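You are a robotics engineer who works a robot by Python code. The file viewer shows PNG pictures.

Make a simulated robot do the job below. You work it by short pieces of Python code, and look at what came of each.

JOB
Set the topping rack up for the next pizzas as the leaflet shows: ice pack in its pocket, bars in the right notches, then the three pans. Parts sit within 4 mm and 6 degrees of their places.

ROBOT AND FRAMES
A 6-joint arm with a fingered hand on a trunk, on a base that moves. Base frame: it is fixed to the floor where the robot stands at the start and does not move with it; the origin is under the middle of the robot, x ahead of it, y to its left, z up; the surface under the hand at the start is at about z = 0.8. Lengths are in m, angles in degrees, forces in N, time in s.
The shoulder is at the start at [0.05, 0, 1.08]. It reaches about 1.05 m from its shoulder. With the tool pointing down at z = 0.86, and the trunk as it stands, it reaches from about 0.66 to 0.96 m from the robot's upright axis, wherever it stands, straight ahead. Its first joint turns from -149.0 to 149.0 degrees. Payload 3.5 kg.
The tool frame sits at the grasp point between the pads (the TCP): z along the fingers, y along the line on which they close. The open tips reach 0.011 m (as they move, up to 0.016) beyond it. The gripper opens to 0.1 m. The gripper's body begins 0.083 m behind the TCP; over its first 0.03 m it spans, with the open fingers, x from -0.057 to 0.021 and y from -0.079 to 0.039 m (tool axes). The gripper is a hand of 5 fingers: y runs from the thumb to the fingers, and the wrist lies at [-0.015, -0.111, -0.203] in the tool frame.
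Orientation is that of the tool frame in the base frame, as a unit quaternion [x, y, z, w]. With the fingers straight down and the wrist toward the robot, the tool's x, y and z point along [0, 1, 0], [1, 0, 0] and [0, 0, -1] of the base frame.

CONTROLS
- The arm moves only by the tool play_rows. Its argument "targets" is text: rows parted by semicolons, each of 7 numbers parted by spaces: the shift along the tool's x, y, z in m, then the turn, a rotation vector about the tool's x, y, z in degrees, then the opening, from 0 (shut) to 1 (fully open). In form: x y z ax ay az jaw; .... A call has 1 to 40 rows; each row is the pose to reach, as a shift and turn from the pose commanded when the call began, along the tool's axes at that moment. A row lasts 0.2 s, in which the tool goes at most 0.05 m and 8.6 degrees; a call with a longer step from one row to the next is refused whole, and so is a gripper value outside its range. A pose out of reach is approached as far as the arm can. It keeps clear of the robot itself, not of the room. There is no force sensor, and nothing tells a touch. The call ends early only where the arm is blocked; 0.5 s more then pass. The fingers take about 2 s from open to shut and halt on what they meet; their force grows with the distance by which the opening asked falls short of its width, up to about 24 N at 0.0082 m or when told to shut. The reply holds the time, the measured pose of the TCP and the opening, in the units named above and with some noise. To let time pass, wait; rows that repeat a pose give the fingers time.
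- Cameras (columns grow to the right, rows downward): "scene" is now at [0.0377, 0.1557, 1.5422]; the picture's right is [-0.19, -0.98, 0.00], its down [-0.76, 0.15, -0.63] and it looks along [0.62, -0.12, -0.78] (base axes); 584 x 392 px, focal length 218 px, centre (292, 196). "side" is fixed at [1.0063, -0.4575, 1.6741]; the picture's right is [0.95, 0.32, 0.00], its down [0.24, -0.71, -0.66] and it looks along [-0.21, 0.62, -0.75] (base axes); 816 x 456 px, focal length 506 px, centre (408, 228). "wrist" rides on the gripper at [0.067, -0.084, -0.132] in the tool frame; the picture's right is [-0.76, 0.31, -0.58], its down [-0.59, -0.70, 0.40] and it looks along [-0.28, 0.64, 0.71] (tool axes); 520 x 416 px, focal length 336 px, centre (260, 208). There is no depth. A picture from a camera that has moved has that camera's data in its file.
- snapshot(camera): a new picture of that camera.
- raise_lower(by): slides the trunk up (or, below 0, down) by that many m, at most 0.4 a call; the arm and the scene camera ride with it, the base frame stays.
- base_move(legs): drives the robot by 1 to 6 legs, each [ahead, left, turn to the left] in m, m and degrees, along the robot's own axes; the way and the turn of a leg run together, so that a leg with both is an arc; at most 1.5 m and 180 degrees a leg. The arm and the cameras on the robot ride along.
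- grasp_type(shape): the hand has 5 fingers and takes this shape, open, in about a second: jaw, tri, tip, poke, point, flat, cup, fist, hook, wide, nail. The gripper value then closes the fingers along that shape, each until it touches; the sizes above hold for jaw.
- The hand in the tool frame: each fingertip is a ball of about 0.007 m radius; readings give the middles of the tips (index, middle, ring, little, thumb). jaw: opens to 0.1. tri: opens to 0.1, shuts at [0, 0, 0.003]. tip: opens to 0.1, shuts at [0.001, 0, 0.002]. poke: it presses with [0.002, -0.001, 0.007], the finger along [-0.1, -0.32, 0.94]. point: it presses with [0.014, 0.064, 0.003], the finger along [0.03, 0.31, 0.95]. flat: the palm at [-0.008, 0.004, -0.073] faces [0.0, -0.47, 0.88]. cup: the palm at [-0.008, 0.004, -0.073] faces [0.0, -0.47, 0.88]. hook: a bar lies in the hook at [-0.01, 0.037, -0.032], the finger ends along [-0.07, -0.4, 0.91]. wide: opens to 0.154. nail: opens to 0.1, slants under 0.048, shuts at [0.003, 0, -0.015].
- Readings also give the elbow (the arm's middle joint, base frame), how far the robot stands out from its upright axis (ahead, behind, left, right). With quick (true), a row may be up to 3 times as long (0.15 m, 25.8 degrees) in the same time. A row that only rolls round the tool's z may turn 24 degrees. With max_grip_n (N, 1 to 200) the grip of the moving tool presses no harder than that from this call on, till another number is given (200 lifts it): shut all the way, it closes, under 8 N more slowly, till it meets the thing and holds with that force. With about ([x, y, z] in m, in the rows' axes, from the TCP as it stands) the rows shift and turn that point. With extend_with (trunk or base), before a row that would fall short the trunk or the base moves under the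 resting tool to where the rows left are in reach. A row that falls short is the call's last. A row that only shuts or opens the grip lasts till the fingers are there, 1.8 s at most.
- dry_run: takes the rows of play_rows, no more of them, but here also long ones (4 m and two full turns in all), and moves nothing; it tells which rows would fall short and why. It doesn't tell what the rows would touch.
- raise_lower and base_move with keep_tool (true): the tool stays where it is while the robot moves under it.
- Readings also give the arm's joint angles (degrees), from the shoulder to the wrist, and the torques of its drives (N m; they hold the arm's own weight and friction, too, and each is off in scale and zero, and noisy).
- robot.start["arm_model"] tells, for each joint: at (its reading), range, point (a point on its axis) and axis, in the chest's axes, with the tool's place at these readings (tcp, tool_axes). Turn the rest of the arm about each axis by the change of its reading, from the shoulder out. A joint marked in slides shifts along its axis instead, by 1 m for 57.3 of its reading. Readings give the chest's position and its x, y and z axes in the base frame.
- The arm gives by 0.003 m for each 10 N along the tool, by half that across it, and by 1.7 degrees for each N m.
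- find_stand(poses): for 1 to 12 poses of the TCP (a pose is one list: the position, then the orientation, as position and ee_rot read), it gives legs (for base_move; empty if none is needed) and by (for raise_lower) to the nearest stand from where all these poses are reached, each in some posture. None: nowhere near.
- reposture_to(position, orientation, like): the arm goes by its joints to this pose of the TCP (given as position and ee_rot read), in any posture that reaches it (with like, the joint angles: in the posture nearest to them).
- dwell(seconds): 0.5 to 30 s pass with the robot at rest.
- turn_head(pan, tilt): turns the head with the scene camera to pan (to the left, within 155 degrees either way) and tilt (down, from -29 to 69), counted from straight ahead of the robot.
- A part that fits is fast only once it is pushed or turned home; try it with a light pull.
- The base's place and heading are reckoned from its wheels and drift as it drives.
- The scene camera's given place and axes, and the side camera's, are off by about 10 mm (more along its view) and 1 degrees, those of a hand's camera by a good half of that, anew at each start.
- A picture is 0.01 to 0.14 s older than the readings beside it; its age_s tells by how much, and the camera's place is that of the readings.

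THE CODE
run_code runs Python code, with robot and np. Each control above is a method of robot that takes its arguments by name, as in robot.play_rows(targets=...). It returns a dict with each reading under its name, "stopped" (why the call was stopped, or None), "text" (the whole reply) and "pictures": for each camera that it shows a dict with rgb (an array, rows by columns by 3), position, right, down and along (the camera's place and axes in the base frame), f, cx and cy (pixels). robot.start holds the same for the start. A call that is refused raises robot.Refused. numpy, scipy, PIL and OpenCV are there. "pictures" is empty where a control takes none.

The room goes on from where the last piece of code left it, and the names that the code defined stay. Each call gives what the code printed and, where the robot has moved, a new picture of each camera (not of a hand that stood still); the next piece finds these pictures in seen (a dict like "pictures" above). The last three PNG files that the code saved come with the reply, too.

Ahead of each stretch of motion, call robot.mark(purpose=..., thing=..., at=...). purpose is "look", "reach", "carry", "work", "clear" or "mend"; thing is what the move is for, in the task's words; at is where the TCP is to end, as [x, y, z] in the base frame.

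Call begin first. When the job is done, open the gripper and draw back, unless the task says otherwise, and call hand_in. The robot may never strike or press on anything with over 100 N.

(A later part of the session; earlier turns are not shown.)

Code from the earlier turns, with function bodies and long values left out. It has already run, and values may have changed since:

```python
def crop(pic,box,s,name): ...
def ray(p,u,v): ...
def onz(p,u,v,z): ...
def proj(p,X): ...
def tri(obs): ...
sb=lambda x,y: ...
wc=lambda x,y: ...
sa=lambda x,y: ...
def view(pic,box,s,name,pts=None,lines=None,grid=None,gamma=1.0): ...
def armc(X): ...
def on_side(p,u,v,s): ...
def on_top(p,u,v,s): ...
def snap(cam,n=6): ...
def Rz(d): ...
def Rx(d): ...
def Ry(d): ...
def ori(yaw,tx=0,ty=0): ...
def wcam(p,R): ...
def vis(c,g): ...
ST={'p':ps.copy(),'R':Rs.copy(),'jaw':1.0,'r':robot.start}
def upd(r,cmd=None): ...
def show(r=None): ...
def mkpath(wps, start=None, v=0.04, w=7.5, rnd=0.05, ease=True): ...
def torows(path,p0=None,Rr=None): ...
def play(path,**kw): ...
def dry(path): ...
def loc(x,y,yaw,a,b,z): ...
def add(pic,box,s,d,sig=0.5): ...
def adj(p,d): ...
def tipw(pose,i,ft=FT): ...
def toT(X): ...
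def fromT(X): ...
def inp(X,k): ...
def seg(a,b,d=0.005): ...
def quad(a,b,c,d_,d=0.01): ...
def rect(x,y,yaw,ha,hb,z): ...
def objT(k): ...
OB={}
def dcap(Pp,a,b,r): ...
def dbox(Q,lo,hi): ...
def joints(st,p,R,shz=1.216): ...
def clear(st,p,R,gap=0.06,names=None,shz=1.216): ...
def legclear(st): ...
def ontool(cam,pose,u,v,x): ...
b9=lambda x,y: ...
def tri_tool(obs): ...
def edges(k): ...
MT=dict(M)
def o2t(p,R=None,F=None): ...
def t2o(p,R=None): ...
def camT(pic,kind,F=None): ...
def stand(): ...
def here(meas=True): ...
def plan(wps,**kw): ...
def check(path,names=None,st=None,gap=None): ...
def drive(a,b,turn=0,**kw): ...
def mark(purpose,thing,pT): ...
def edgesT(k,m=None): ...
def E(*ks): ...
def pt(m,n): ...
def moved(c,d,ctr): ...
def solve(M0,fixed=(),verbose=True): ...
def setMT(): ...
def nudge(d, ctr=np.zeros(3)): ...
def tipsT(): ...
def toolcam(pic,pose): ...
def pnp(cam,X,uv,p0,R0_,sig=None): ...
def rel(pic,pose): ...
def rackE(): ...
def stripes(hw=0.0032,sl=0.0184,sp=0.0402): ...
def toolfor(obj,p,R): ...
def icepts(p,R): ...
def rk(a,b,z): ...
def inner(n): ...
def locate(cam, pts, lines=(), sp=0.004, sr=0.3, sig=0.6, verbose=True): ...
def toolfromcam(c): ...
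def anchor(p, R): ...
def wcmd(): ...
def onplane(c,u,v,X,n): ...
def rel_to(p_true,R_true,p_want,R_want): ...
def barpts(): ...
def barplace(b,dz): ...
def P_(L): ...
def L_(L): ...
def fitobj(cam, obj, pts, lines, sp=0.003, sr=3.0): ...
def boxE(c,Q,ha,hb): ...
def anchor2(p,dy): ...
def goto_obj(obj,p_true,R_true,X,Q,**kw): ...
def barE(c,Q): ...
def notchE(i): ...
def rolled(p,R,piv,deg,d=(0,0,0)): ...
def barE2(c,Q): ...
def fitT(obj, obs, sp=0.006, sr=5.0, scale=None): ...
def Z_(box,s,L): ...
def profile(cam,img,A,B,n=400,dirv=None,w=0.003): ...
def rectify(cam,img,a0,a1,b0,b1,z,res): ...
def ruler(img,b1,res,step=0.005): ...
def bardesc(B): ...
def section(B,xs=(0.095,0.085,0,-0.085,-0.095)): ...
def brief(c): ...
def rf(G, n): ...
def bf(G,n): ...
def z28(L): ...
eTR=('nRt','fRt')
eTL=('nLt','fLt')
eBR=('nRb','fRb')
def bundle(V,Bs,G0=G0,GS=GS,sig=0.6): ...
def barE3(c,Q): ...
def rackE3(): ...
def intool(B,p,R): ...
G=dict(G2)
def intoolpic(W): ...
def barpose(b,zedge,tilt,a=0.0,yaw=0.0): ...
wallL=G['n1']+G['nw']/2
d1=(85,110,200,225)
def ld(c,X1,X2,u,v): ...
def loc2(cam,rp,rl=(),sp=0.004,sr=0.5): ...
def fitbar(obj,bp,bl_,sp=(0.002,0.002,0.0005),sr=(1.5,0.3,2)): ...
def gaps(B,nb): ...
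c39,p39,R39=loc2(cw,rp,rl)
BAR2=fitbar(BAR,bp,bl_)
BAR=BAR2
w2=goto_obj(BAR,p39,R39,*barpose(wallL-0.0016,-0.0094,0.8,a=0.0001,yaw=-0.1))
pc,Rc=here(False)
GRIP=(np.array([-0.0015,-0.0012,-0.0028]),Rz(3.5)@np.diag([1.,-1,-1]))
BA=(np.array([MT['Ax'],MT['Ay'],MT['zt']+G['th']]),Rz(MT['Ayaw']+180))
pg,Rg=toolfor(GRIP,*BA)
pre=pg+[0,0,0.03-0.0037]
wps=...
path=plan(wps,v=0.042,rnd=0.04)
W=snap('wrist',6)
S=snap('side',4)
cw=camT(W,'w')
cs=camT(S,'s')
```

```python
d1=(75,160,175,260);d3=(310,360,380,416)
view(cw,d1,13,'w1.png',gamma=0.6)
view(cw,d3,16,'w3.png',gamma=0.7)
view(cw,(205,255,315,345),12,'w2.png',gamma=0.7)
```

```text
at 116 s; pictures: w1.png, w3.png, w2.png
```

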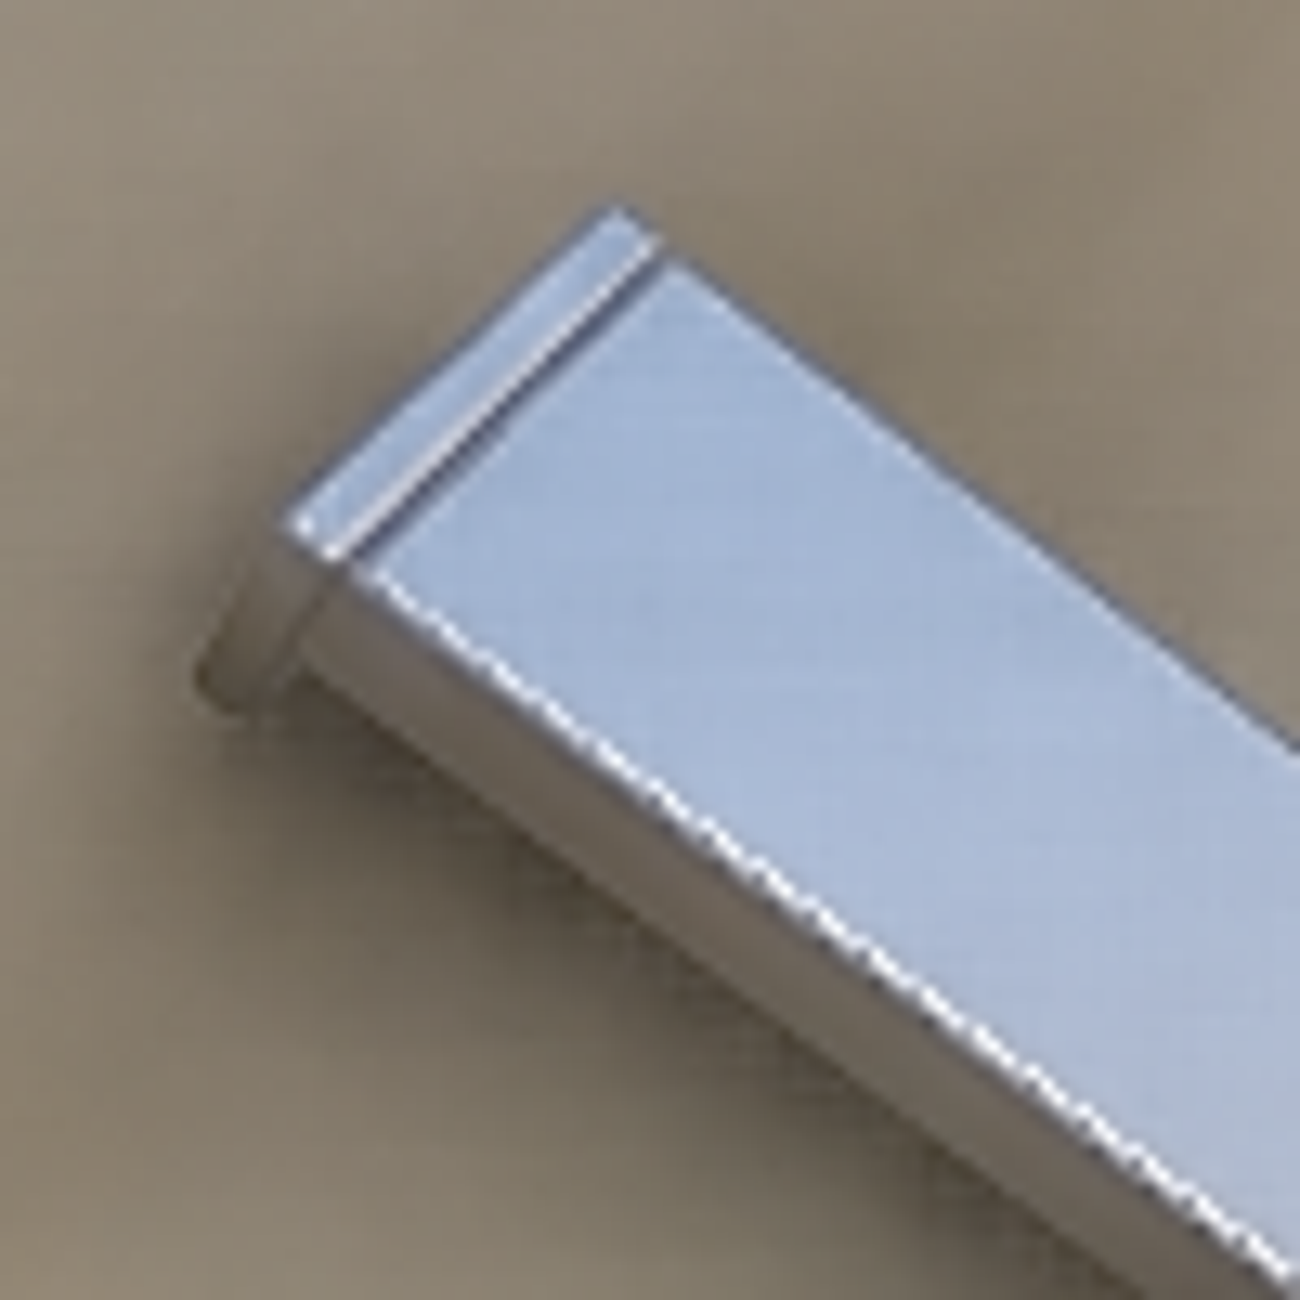

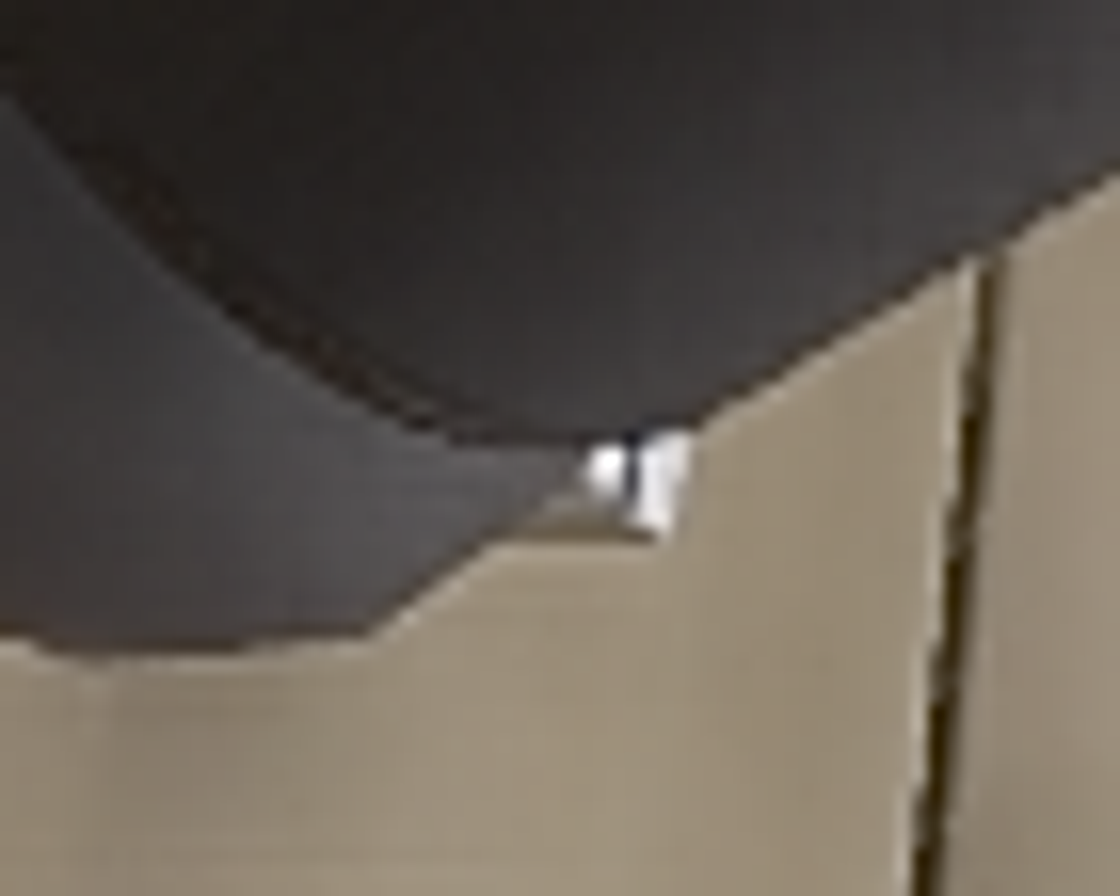

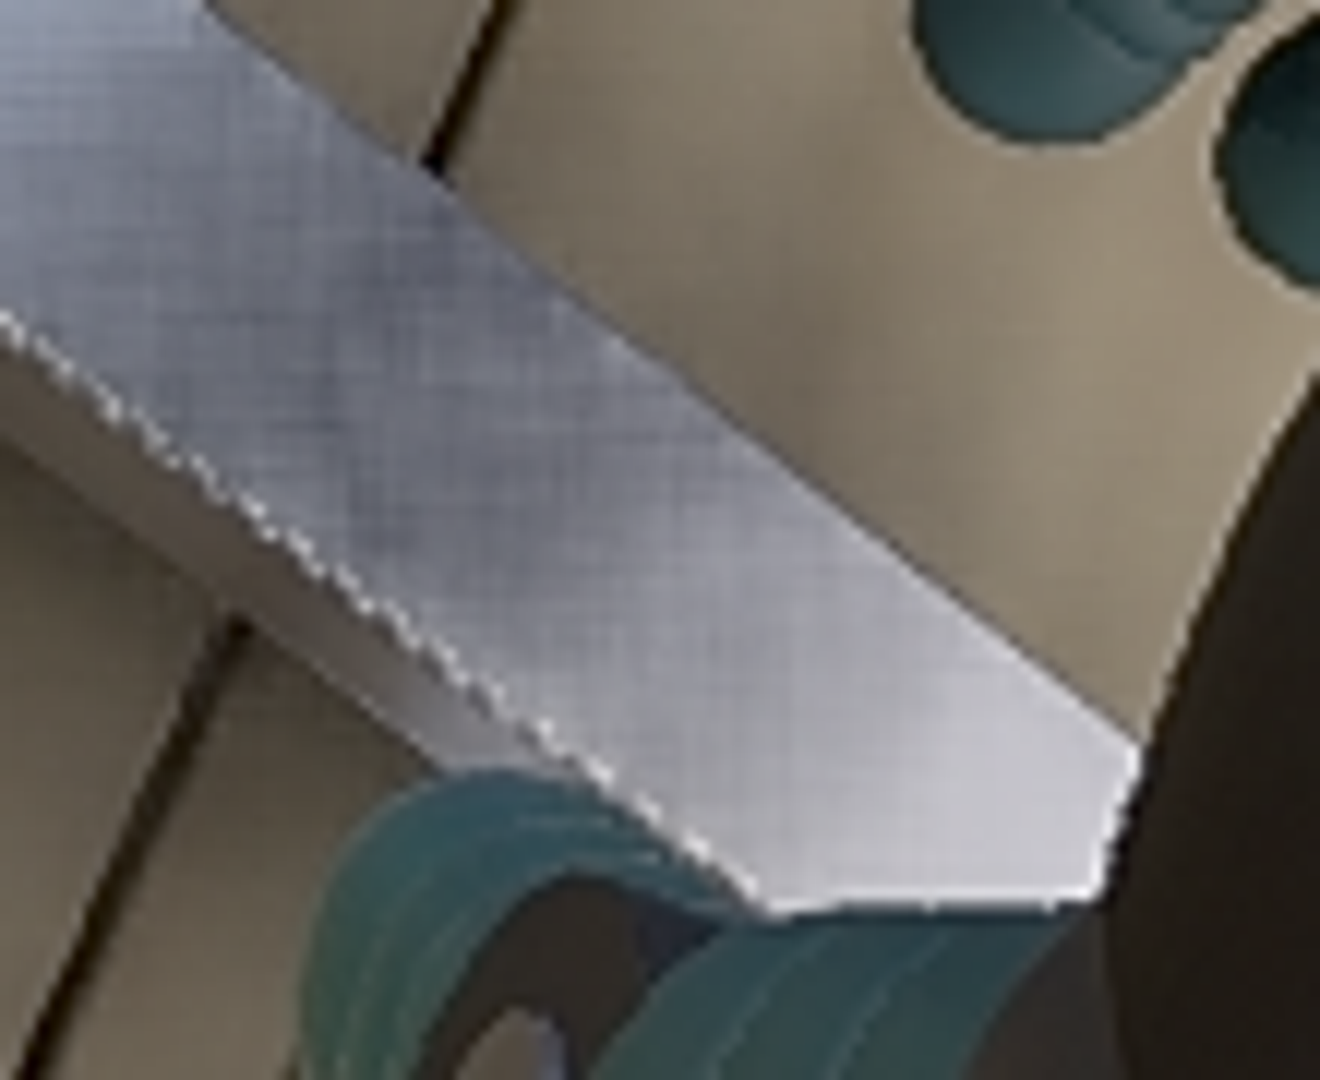

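```python
pm,Rm=here();pm=pm-[0,0,0.002]
g=(Rm.T@(BA[0]-pm),Rm.T@BA[1]);intool(BA,pm,Rm)
bp=Z_(d1,13,[('nRt',280,520),('nLt',615,195),('nRf',190,680)])+Z_(d3,16,[('fRt',672,545)])
bl_=Z_(d1,13,[(*eTR,1290,1275),(*eTL,1298,750),(*eTL,680,255),(*eBR,1145,1297),(*eBR,320,685)])+Z_((205,255),12,[(*eTR,765,900),(*eTL,1140,748),(*eTL,440,178),(*eBR,440,775)])
A1=fitbar(g,bp,bl_,sp=(0.01,0.01,0.01),sr=(0.3,0.3,3))
A2=fitbar(g,bp,bl_,sp=(0.01,0.01,0.001),sr=(0.3,0.3,3))
intool(A1,np.zeros(3),np.eye(3));intool(A2,np.zeros(3),np.eye(3))
```

```text
bar in tool [-4.3 -1.1 26.8] [-0.12  0.11  3.49]
bar moved [2.  3.7 1.5] [0.03 0.16 0.58] [-0.2 -0.2 -0.1  0.5 -0.1  0.3  0.1 -0.  -0.6  0.2  0.   0.3  0.8 -0.5  0.2 -0.6  0.9]
bar moved [1.9 3.6 1.3] [0.01 0.25 0.53] [-0.2 -0.2 -0.1  0.4 -0.2  0.3  0.3  0.  -0.7  0.3  0.1  0.3  0.8 -0.5  0.3 -0.6  0.9]
bar in tool [-2.3  2.5 28.2] [-0.09  0.27  4.07]
bar in tool [-2.3  2.4 28. ] [-0.1   0.36  4.02]
at 116 s; pictures: none, as the robot has not moved
```

```python
pc,Rc=here(False)
pw=pc+Rc@[-0.0008,0.0035,0.0306];Rw=Rc@Rz(0.4)
mark('reach','second bar',pw)
path=plan([(pw+[0,0,0.016],Rw,0.40),(pw,Rw,0.36)],v=0.01,rnd=0.005);o=path[-1][:2]
play(path+[(*o,0.28),(*o,0.23)]);print(ST['r']['fingertips'],ST['r']['finger_gap'])
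play([(*o,0.0)],max_grip_n=12);show()
W=snap('wrist',6);cw=camT(W,'w')
d1=(85,110,200,225);d3=(305,345,405,416)
view(intoolpic(W),(0,0,520,416),2.8,'w.png',lines=barE3(*GRIP))
view(cw,d1,12,'w1.png',gamma=0.7)
view(cw,d3,14,'w3.png',gamma=0.8)
```

```text
err mm [-1.1  0.8  6.7] deg [-0.11 -0.12 -0.06]
[[0.0062, 0.0194, 0.0037], [-0.0117, 0.0181, 0.0038], [-0.0271, 0.019, 0.0007], [-0.0424, 0.0215, -0.0109], [0.0002, -0.0199, 0.0035]] 0.0211
err mm [-1.1  0.8  6.6] deg [-0.11 -0.12 -0.06]
  stopped None
  time 120.1
  position [0.6714, -0.1526, 0.8157]
  ee_rot [-0.078, 0.997, -0.001, 0.001]
  finger_gap 0.0152
  fingertips [[0.0059, 0.0159, 0.0047], [-0.0111, 0.0153, 0.0043], [-0.0283, 0.0127, 0.0007], [-0.0415, 0.0121, -0.0103], [0.001, -0.0155, 0.003]]
  joint angles [22.4, 69.0, 0.0, 4.5, 31.0, -90.1, -126.9]
  joint torques [0.57, 13.73, 0.39, -9.0, 0.67, -0.44, 0.12]
  trunk travel left (down, up) [-0.712, -0.002]
  robot x, y, heading [0.1677, -0.0662, 0.3]
  chest position [0.1696, -0.0651, 1.2177]
at 120 s; pictures: scene, wrist, side, w.png, w1.png, w3.png
```

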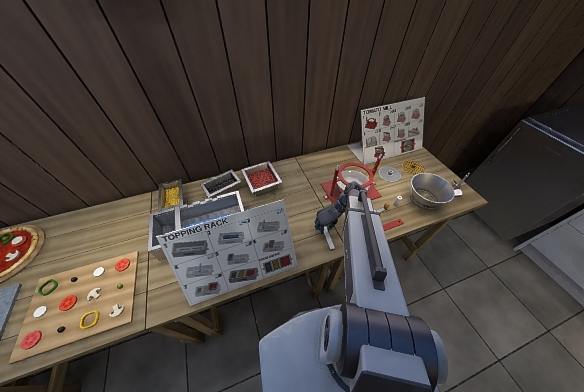

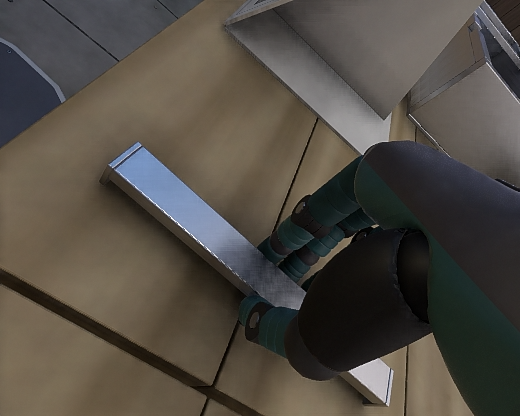

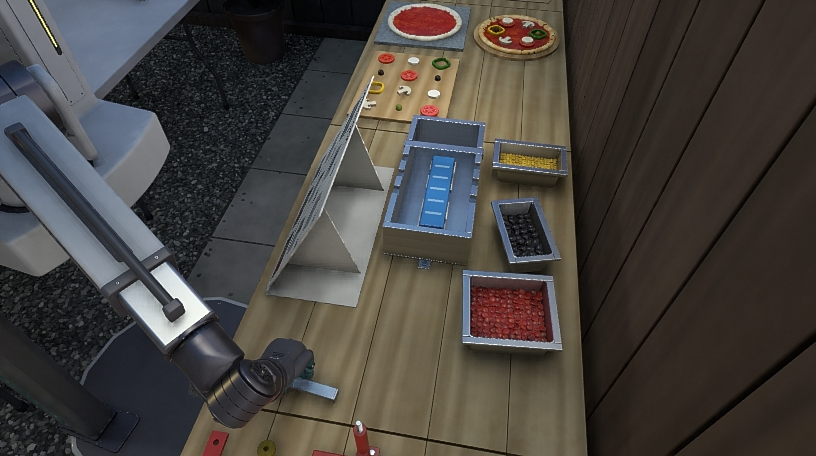

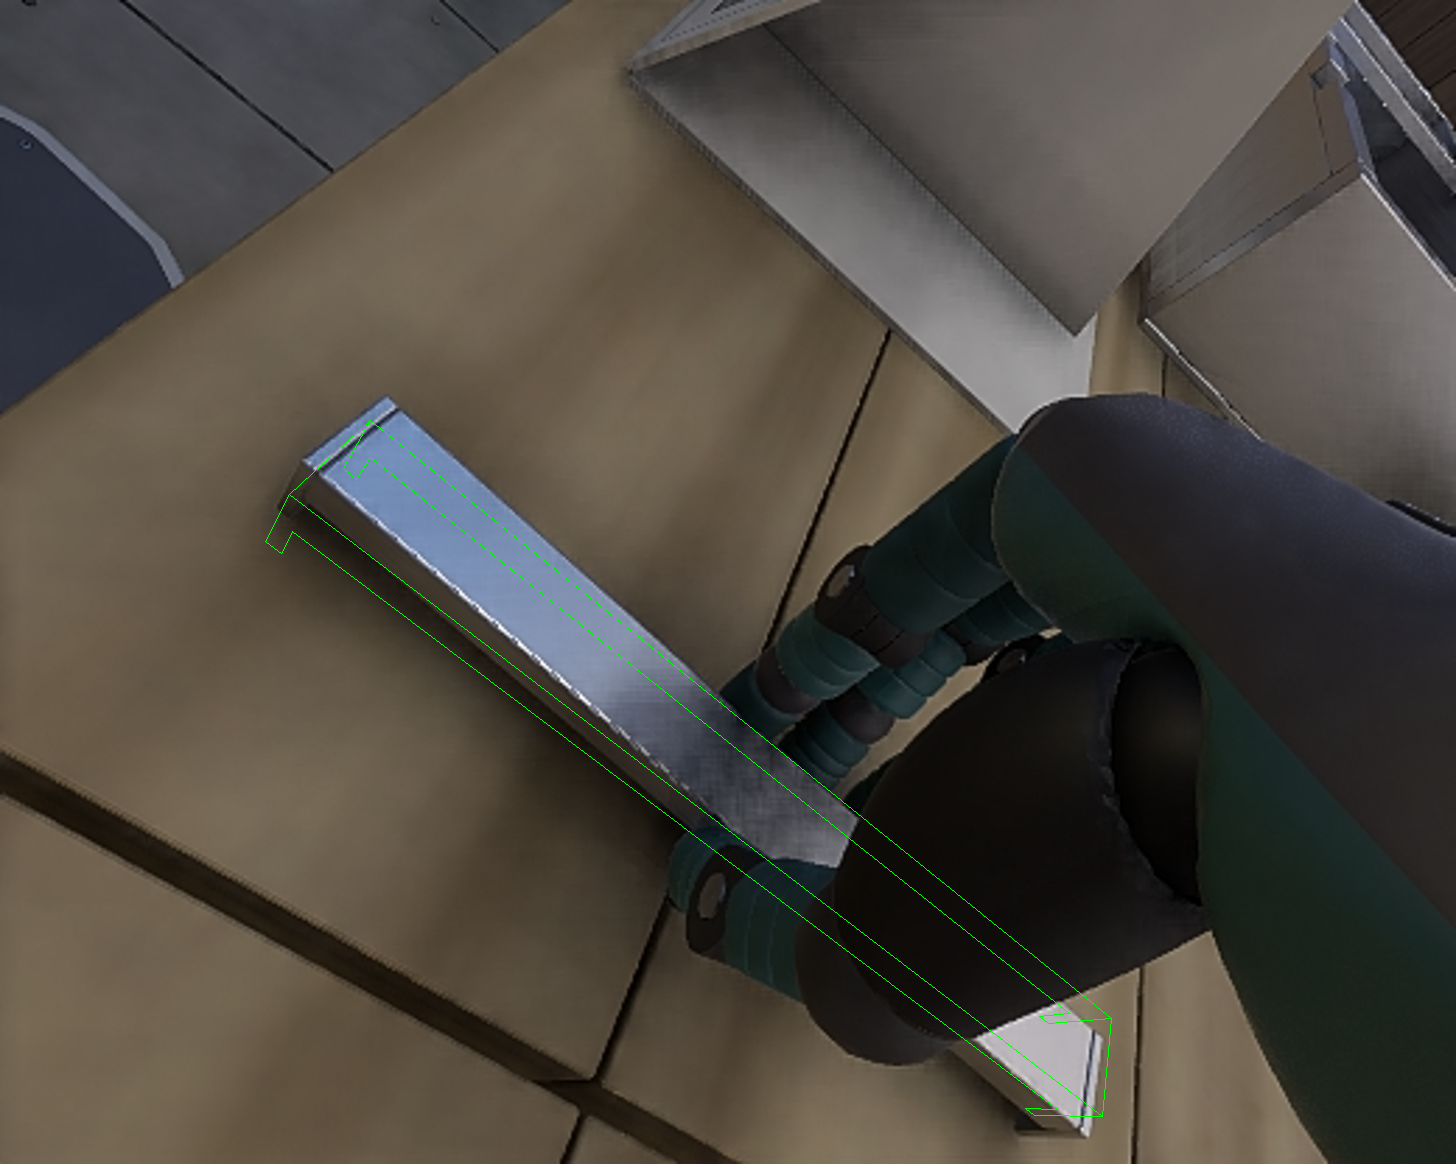

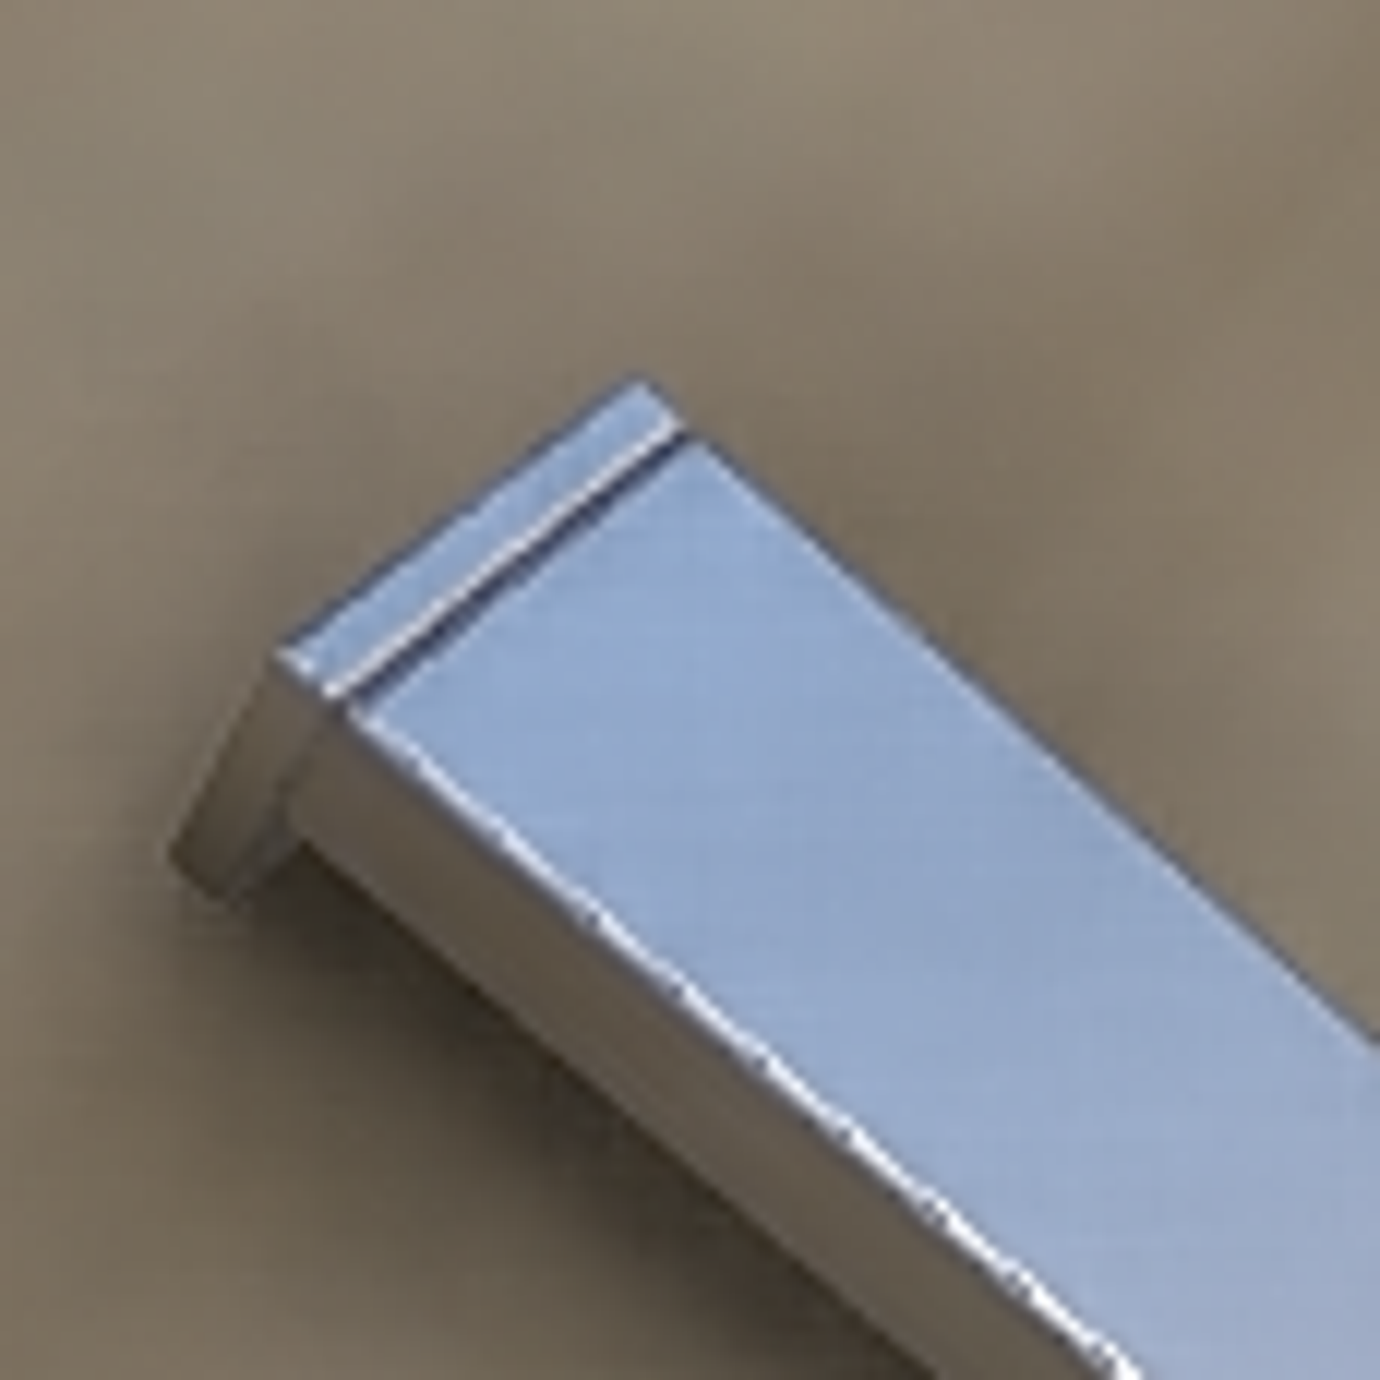

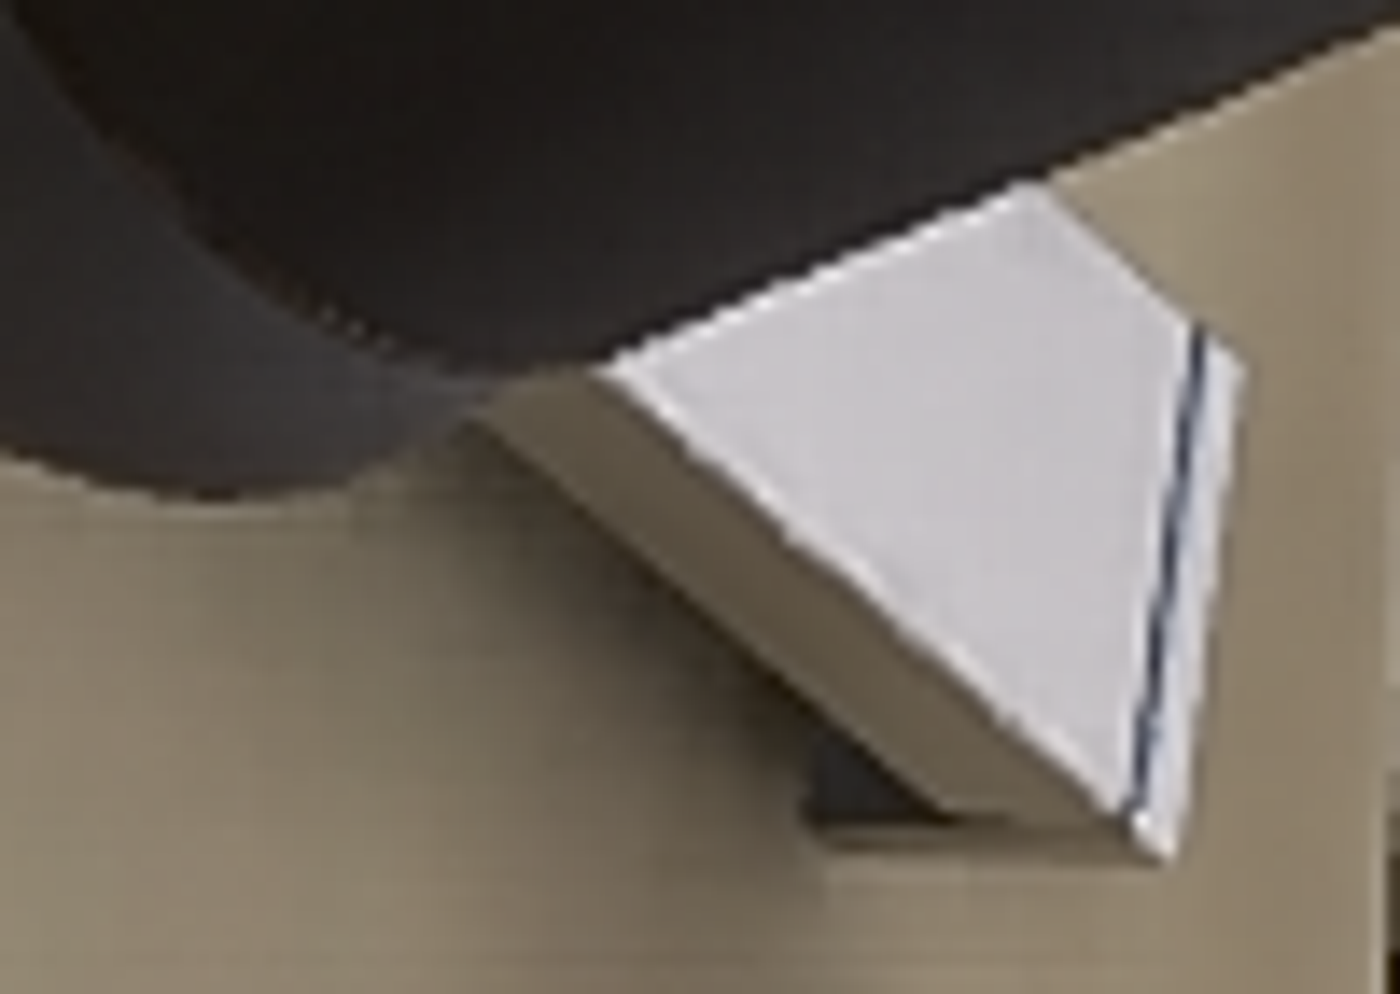

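```python
bp=Z_(d1,12,[('nRt',272,650),('nLt',638,368),('nRf',165,858)])+Z_(d3,14,[('fRt',1175,865),('fLt',1247,365),('fRf',825,855)])
bl_=Z_(d1,12,[(*eTR,1135,1375),(*eTL,1378,1043),(*eTL,705,440),(*eBR,940,1378),(*eBR,305,842)])+Z_(d3,14,[(*eTR,608,368),(*eTL,1038,183),(*eBR,480,418),(*eBR,945,812)])
g=(GRIP[0],Rz(6)@np.diag([1.,-1,-1]))
A1=fitbar(g,bp,bl_,sp=(0.01,0.01,0.01),sr=(5,5,5));intool(A1,np.zeros(3),np.eye(3))
A2=fitbar(g,bp,bl_,sp=(0.01,0.01,0.001),sr=(3,0.4,5));intool(A2,np.zeros(3),np.eye(3))
BAR=A2
wall3=-G['n2']+G['nw']/2
X,Q=barpose(wall3-0.0035,0.011,8)
pt_,Rw=toolfor(BAR,X,Q);pw=pt_+[-0.0006,0,-0.0042];pc,Rc=here(False)
wps=[(pc+[0,0,0.06],Rc,0),(np.array([-0.16,-0.49,0.915]),Rc,0),(np.array([-0.01,-0.39,0.945]),Rc,0),(np.array([-0.002,-0.12,0.95]),Rw,0),(pw+[0,-0.004,0.025],Rw,0),(pw,Rw,0)]
path=plan(wps,v=0.036,rnd=0.035);check(path,gap=0.02);print(robot.dry_run(targets=torows(path))['text'][:60])
def heldclear(path,obj,P,names=None):
    out={}
    for i,(p,R,j) in enumerate(path):
        p,R=o2t(p,R);Wp=p+(obj[0]+P@obj[1].T)@R.T
        for n in names or OB:
            d=cKDTree(OB[n]).query(Wp)[0].min()
            if d<0.06 and (n not in out or d*1000<out[n][0]): out[n]=(round(d*1000),i)
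    print('held',out)
from scipy.spatial import cKDTree
PB=np.array([[x,y,z] for x in np.linspace(-0.096,0.096,13) for y in(-0.01,0.01) for z in(0,-0.017)])
heldclear(path,BAR,PB)
```

```text
bar moved [ 1.9  0.2 -0.3] [0.65 0.51 0.75] [ 0.2 -0.2 -0.3  0.2 -0.   0.1  0.1 -0.3 -0.4  0.2  0.7 -0.1 -1.   0.2  0.3  0.   0.4 -0.2 -0.1  0.  -0.1]
bar in tool [ 0.4 -1.  -3.1] [0.68 0.48 6.75]
bar moved [ 2.1  0.4 -0. ] [0.56 0.24 0.92] [ 0.1 -0.3 -0.4  0.3  0.1  0.   0.  -0.3 -0.3  0.2  0.7 -0.1 -1.   0.1  0.2  0.1  0.5 -0.2 -0.   0.1 -0.1]
bar in tool [ 0.6 -0.8 -2.8] [0.57 0.21 6.92]
rows 21 L 0.549 0.714 j6 77 96 j7 -126 -81 {'mill': (40, 'wrist', 0), 'rack': (39, 'fing', 20), 'leaf': (42, 'slide', 20)}
every row is in reach
fingertips at the last pose, as now be
held {'rack': (3, 20), 'olive': (45, 20)}
at 120 s; pictures: scene, wrist, side
```

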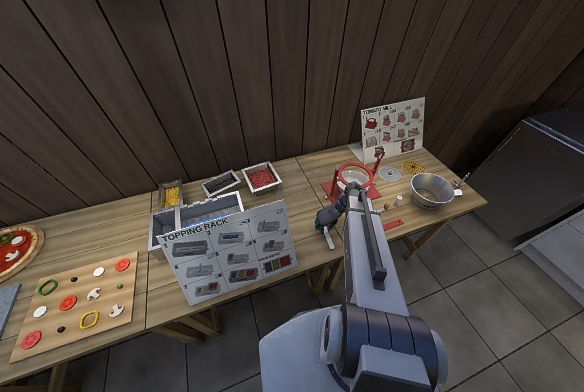

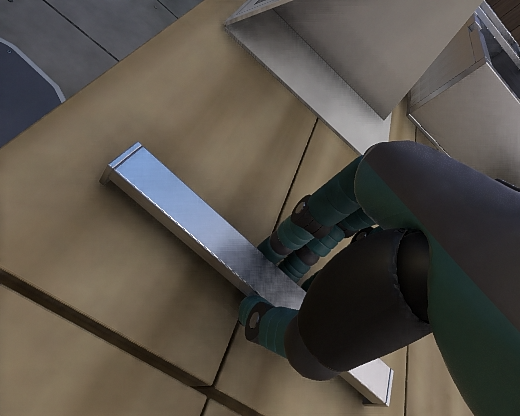

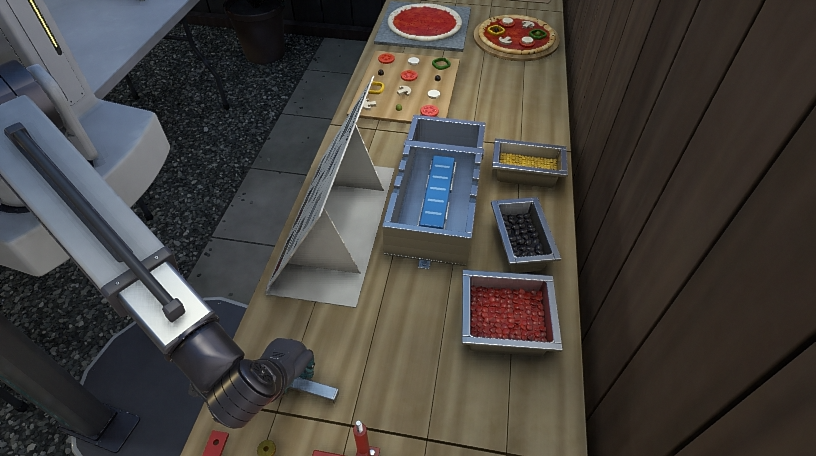

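```python
pw=pw+[0,0,0.002];wps[-1]=(pw,Rw,0)
path=plan(wps,v=0.036,rnd=0.035)
mark('carry','second bar',pw)
play(path,max_grip_n=12);show()
W=snap('wrist',6);S=snap('side',4);cw=camT(W,'w');cs=camT(S,'s')
view(cw,(0,0,520,416),2.8,'w.png')
view(cw,d1,12,'w1.png',gamma=0.9)
view(cw,d3,14,'w3.png',gamma=0.8)
```

```text
err mm [-1.2 -0.7  4.9] deg [-0.07  0.2   0.07]
  stopped None
  time 125.3
  position [0.794, 0.3557, 0.9146]
  ee_rot [-0.14, 0.988, -0.065, 0.001]
  finger_gap 0.0151
  fingertips [[0.0059, 0.0148, 0.0037], [-0.0111, 0.0153, 0.0043], [-0.0283, 0.0132, -0.0003], [-0.0415, 0.0121, -0.0103], [-0.0012, -0.016, 0.0037]]
  joint angles [-28.8, 83.0, 0.0, 13.2, 29.9, -78.1, -81.6]
  joint torques [0.7, 19.66, 0.17, -3.5, 0.83, 0.1, 0.03]
  trunk travel left (down, up) [-0.712, -0.002]
  robot x, y, heading [0.1677, -0.0662, 0.3]
  chest position [0.1695, -0.0642, 1.2175]
at 125 s; pictures: scene, wrist, side, w.png, w1.png, w3.png
```

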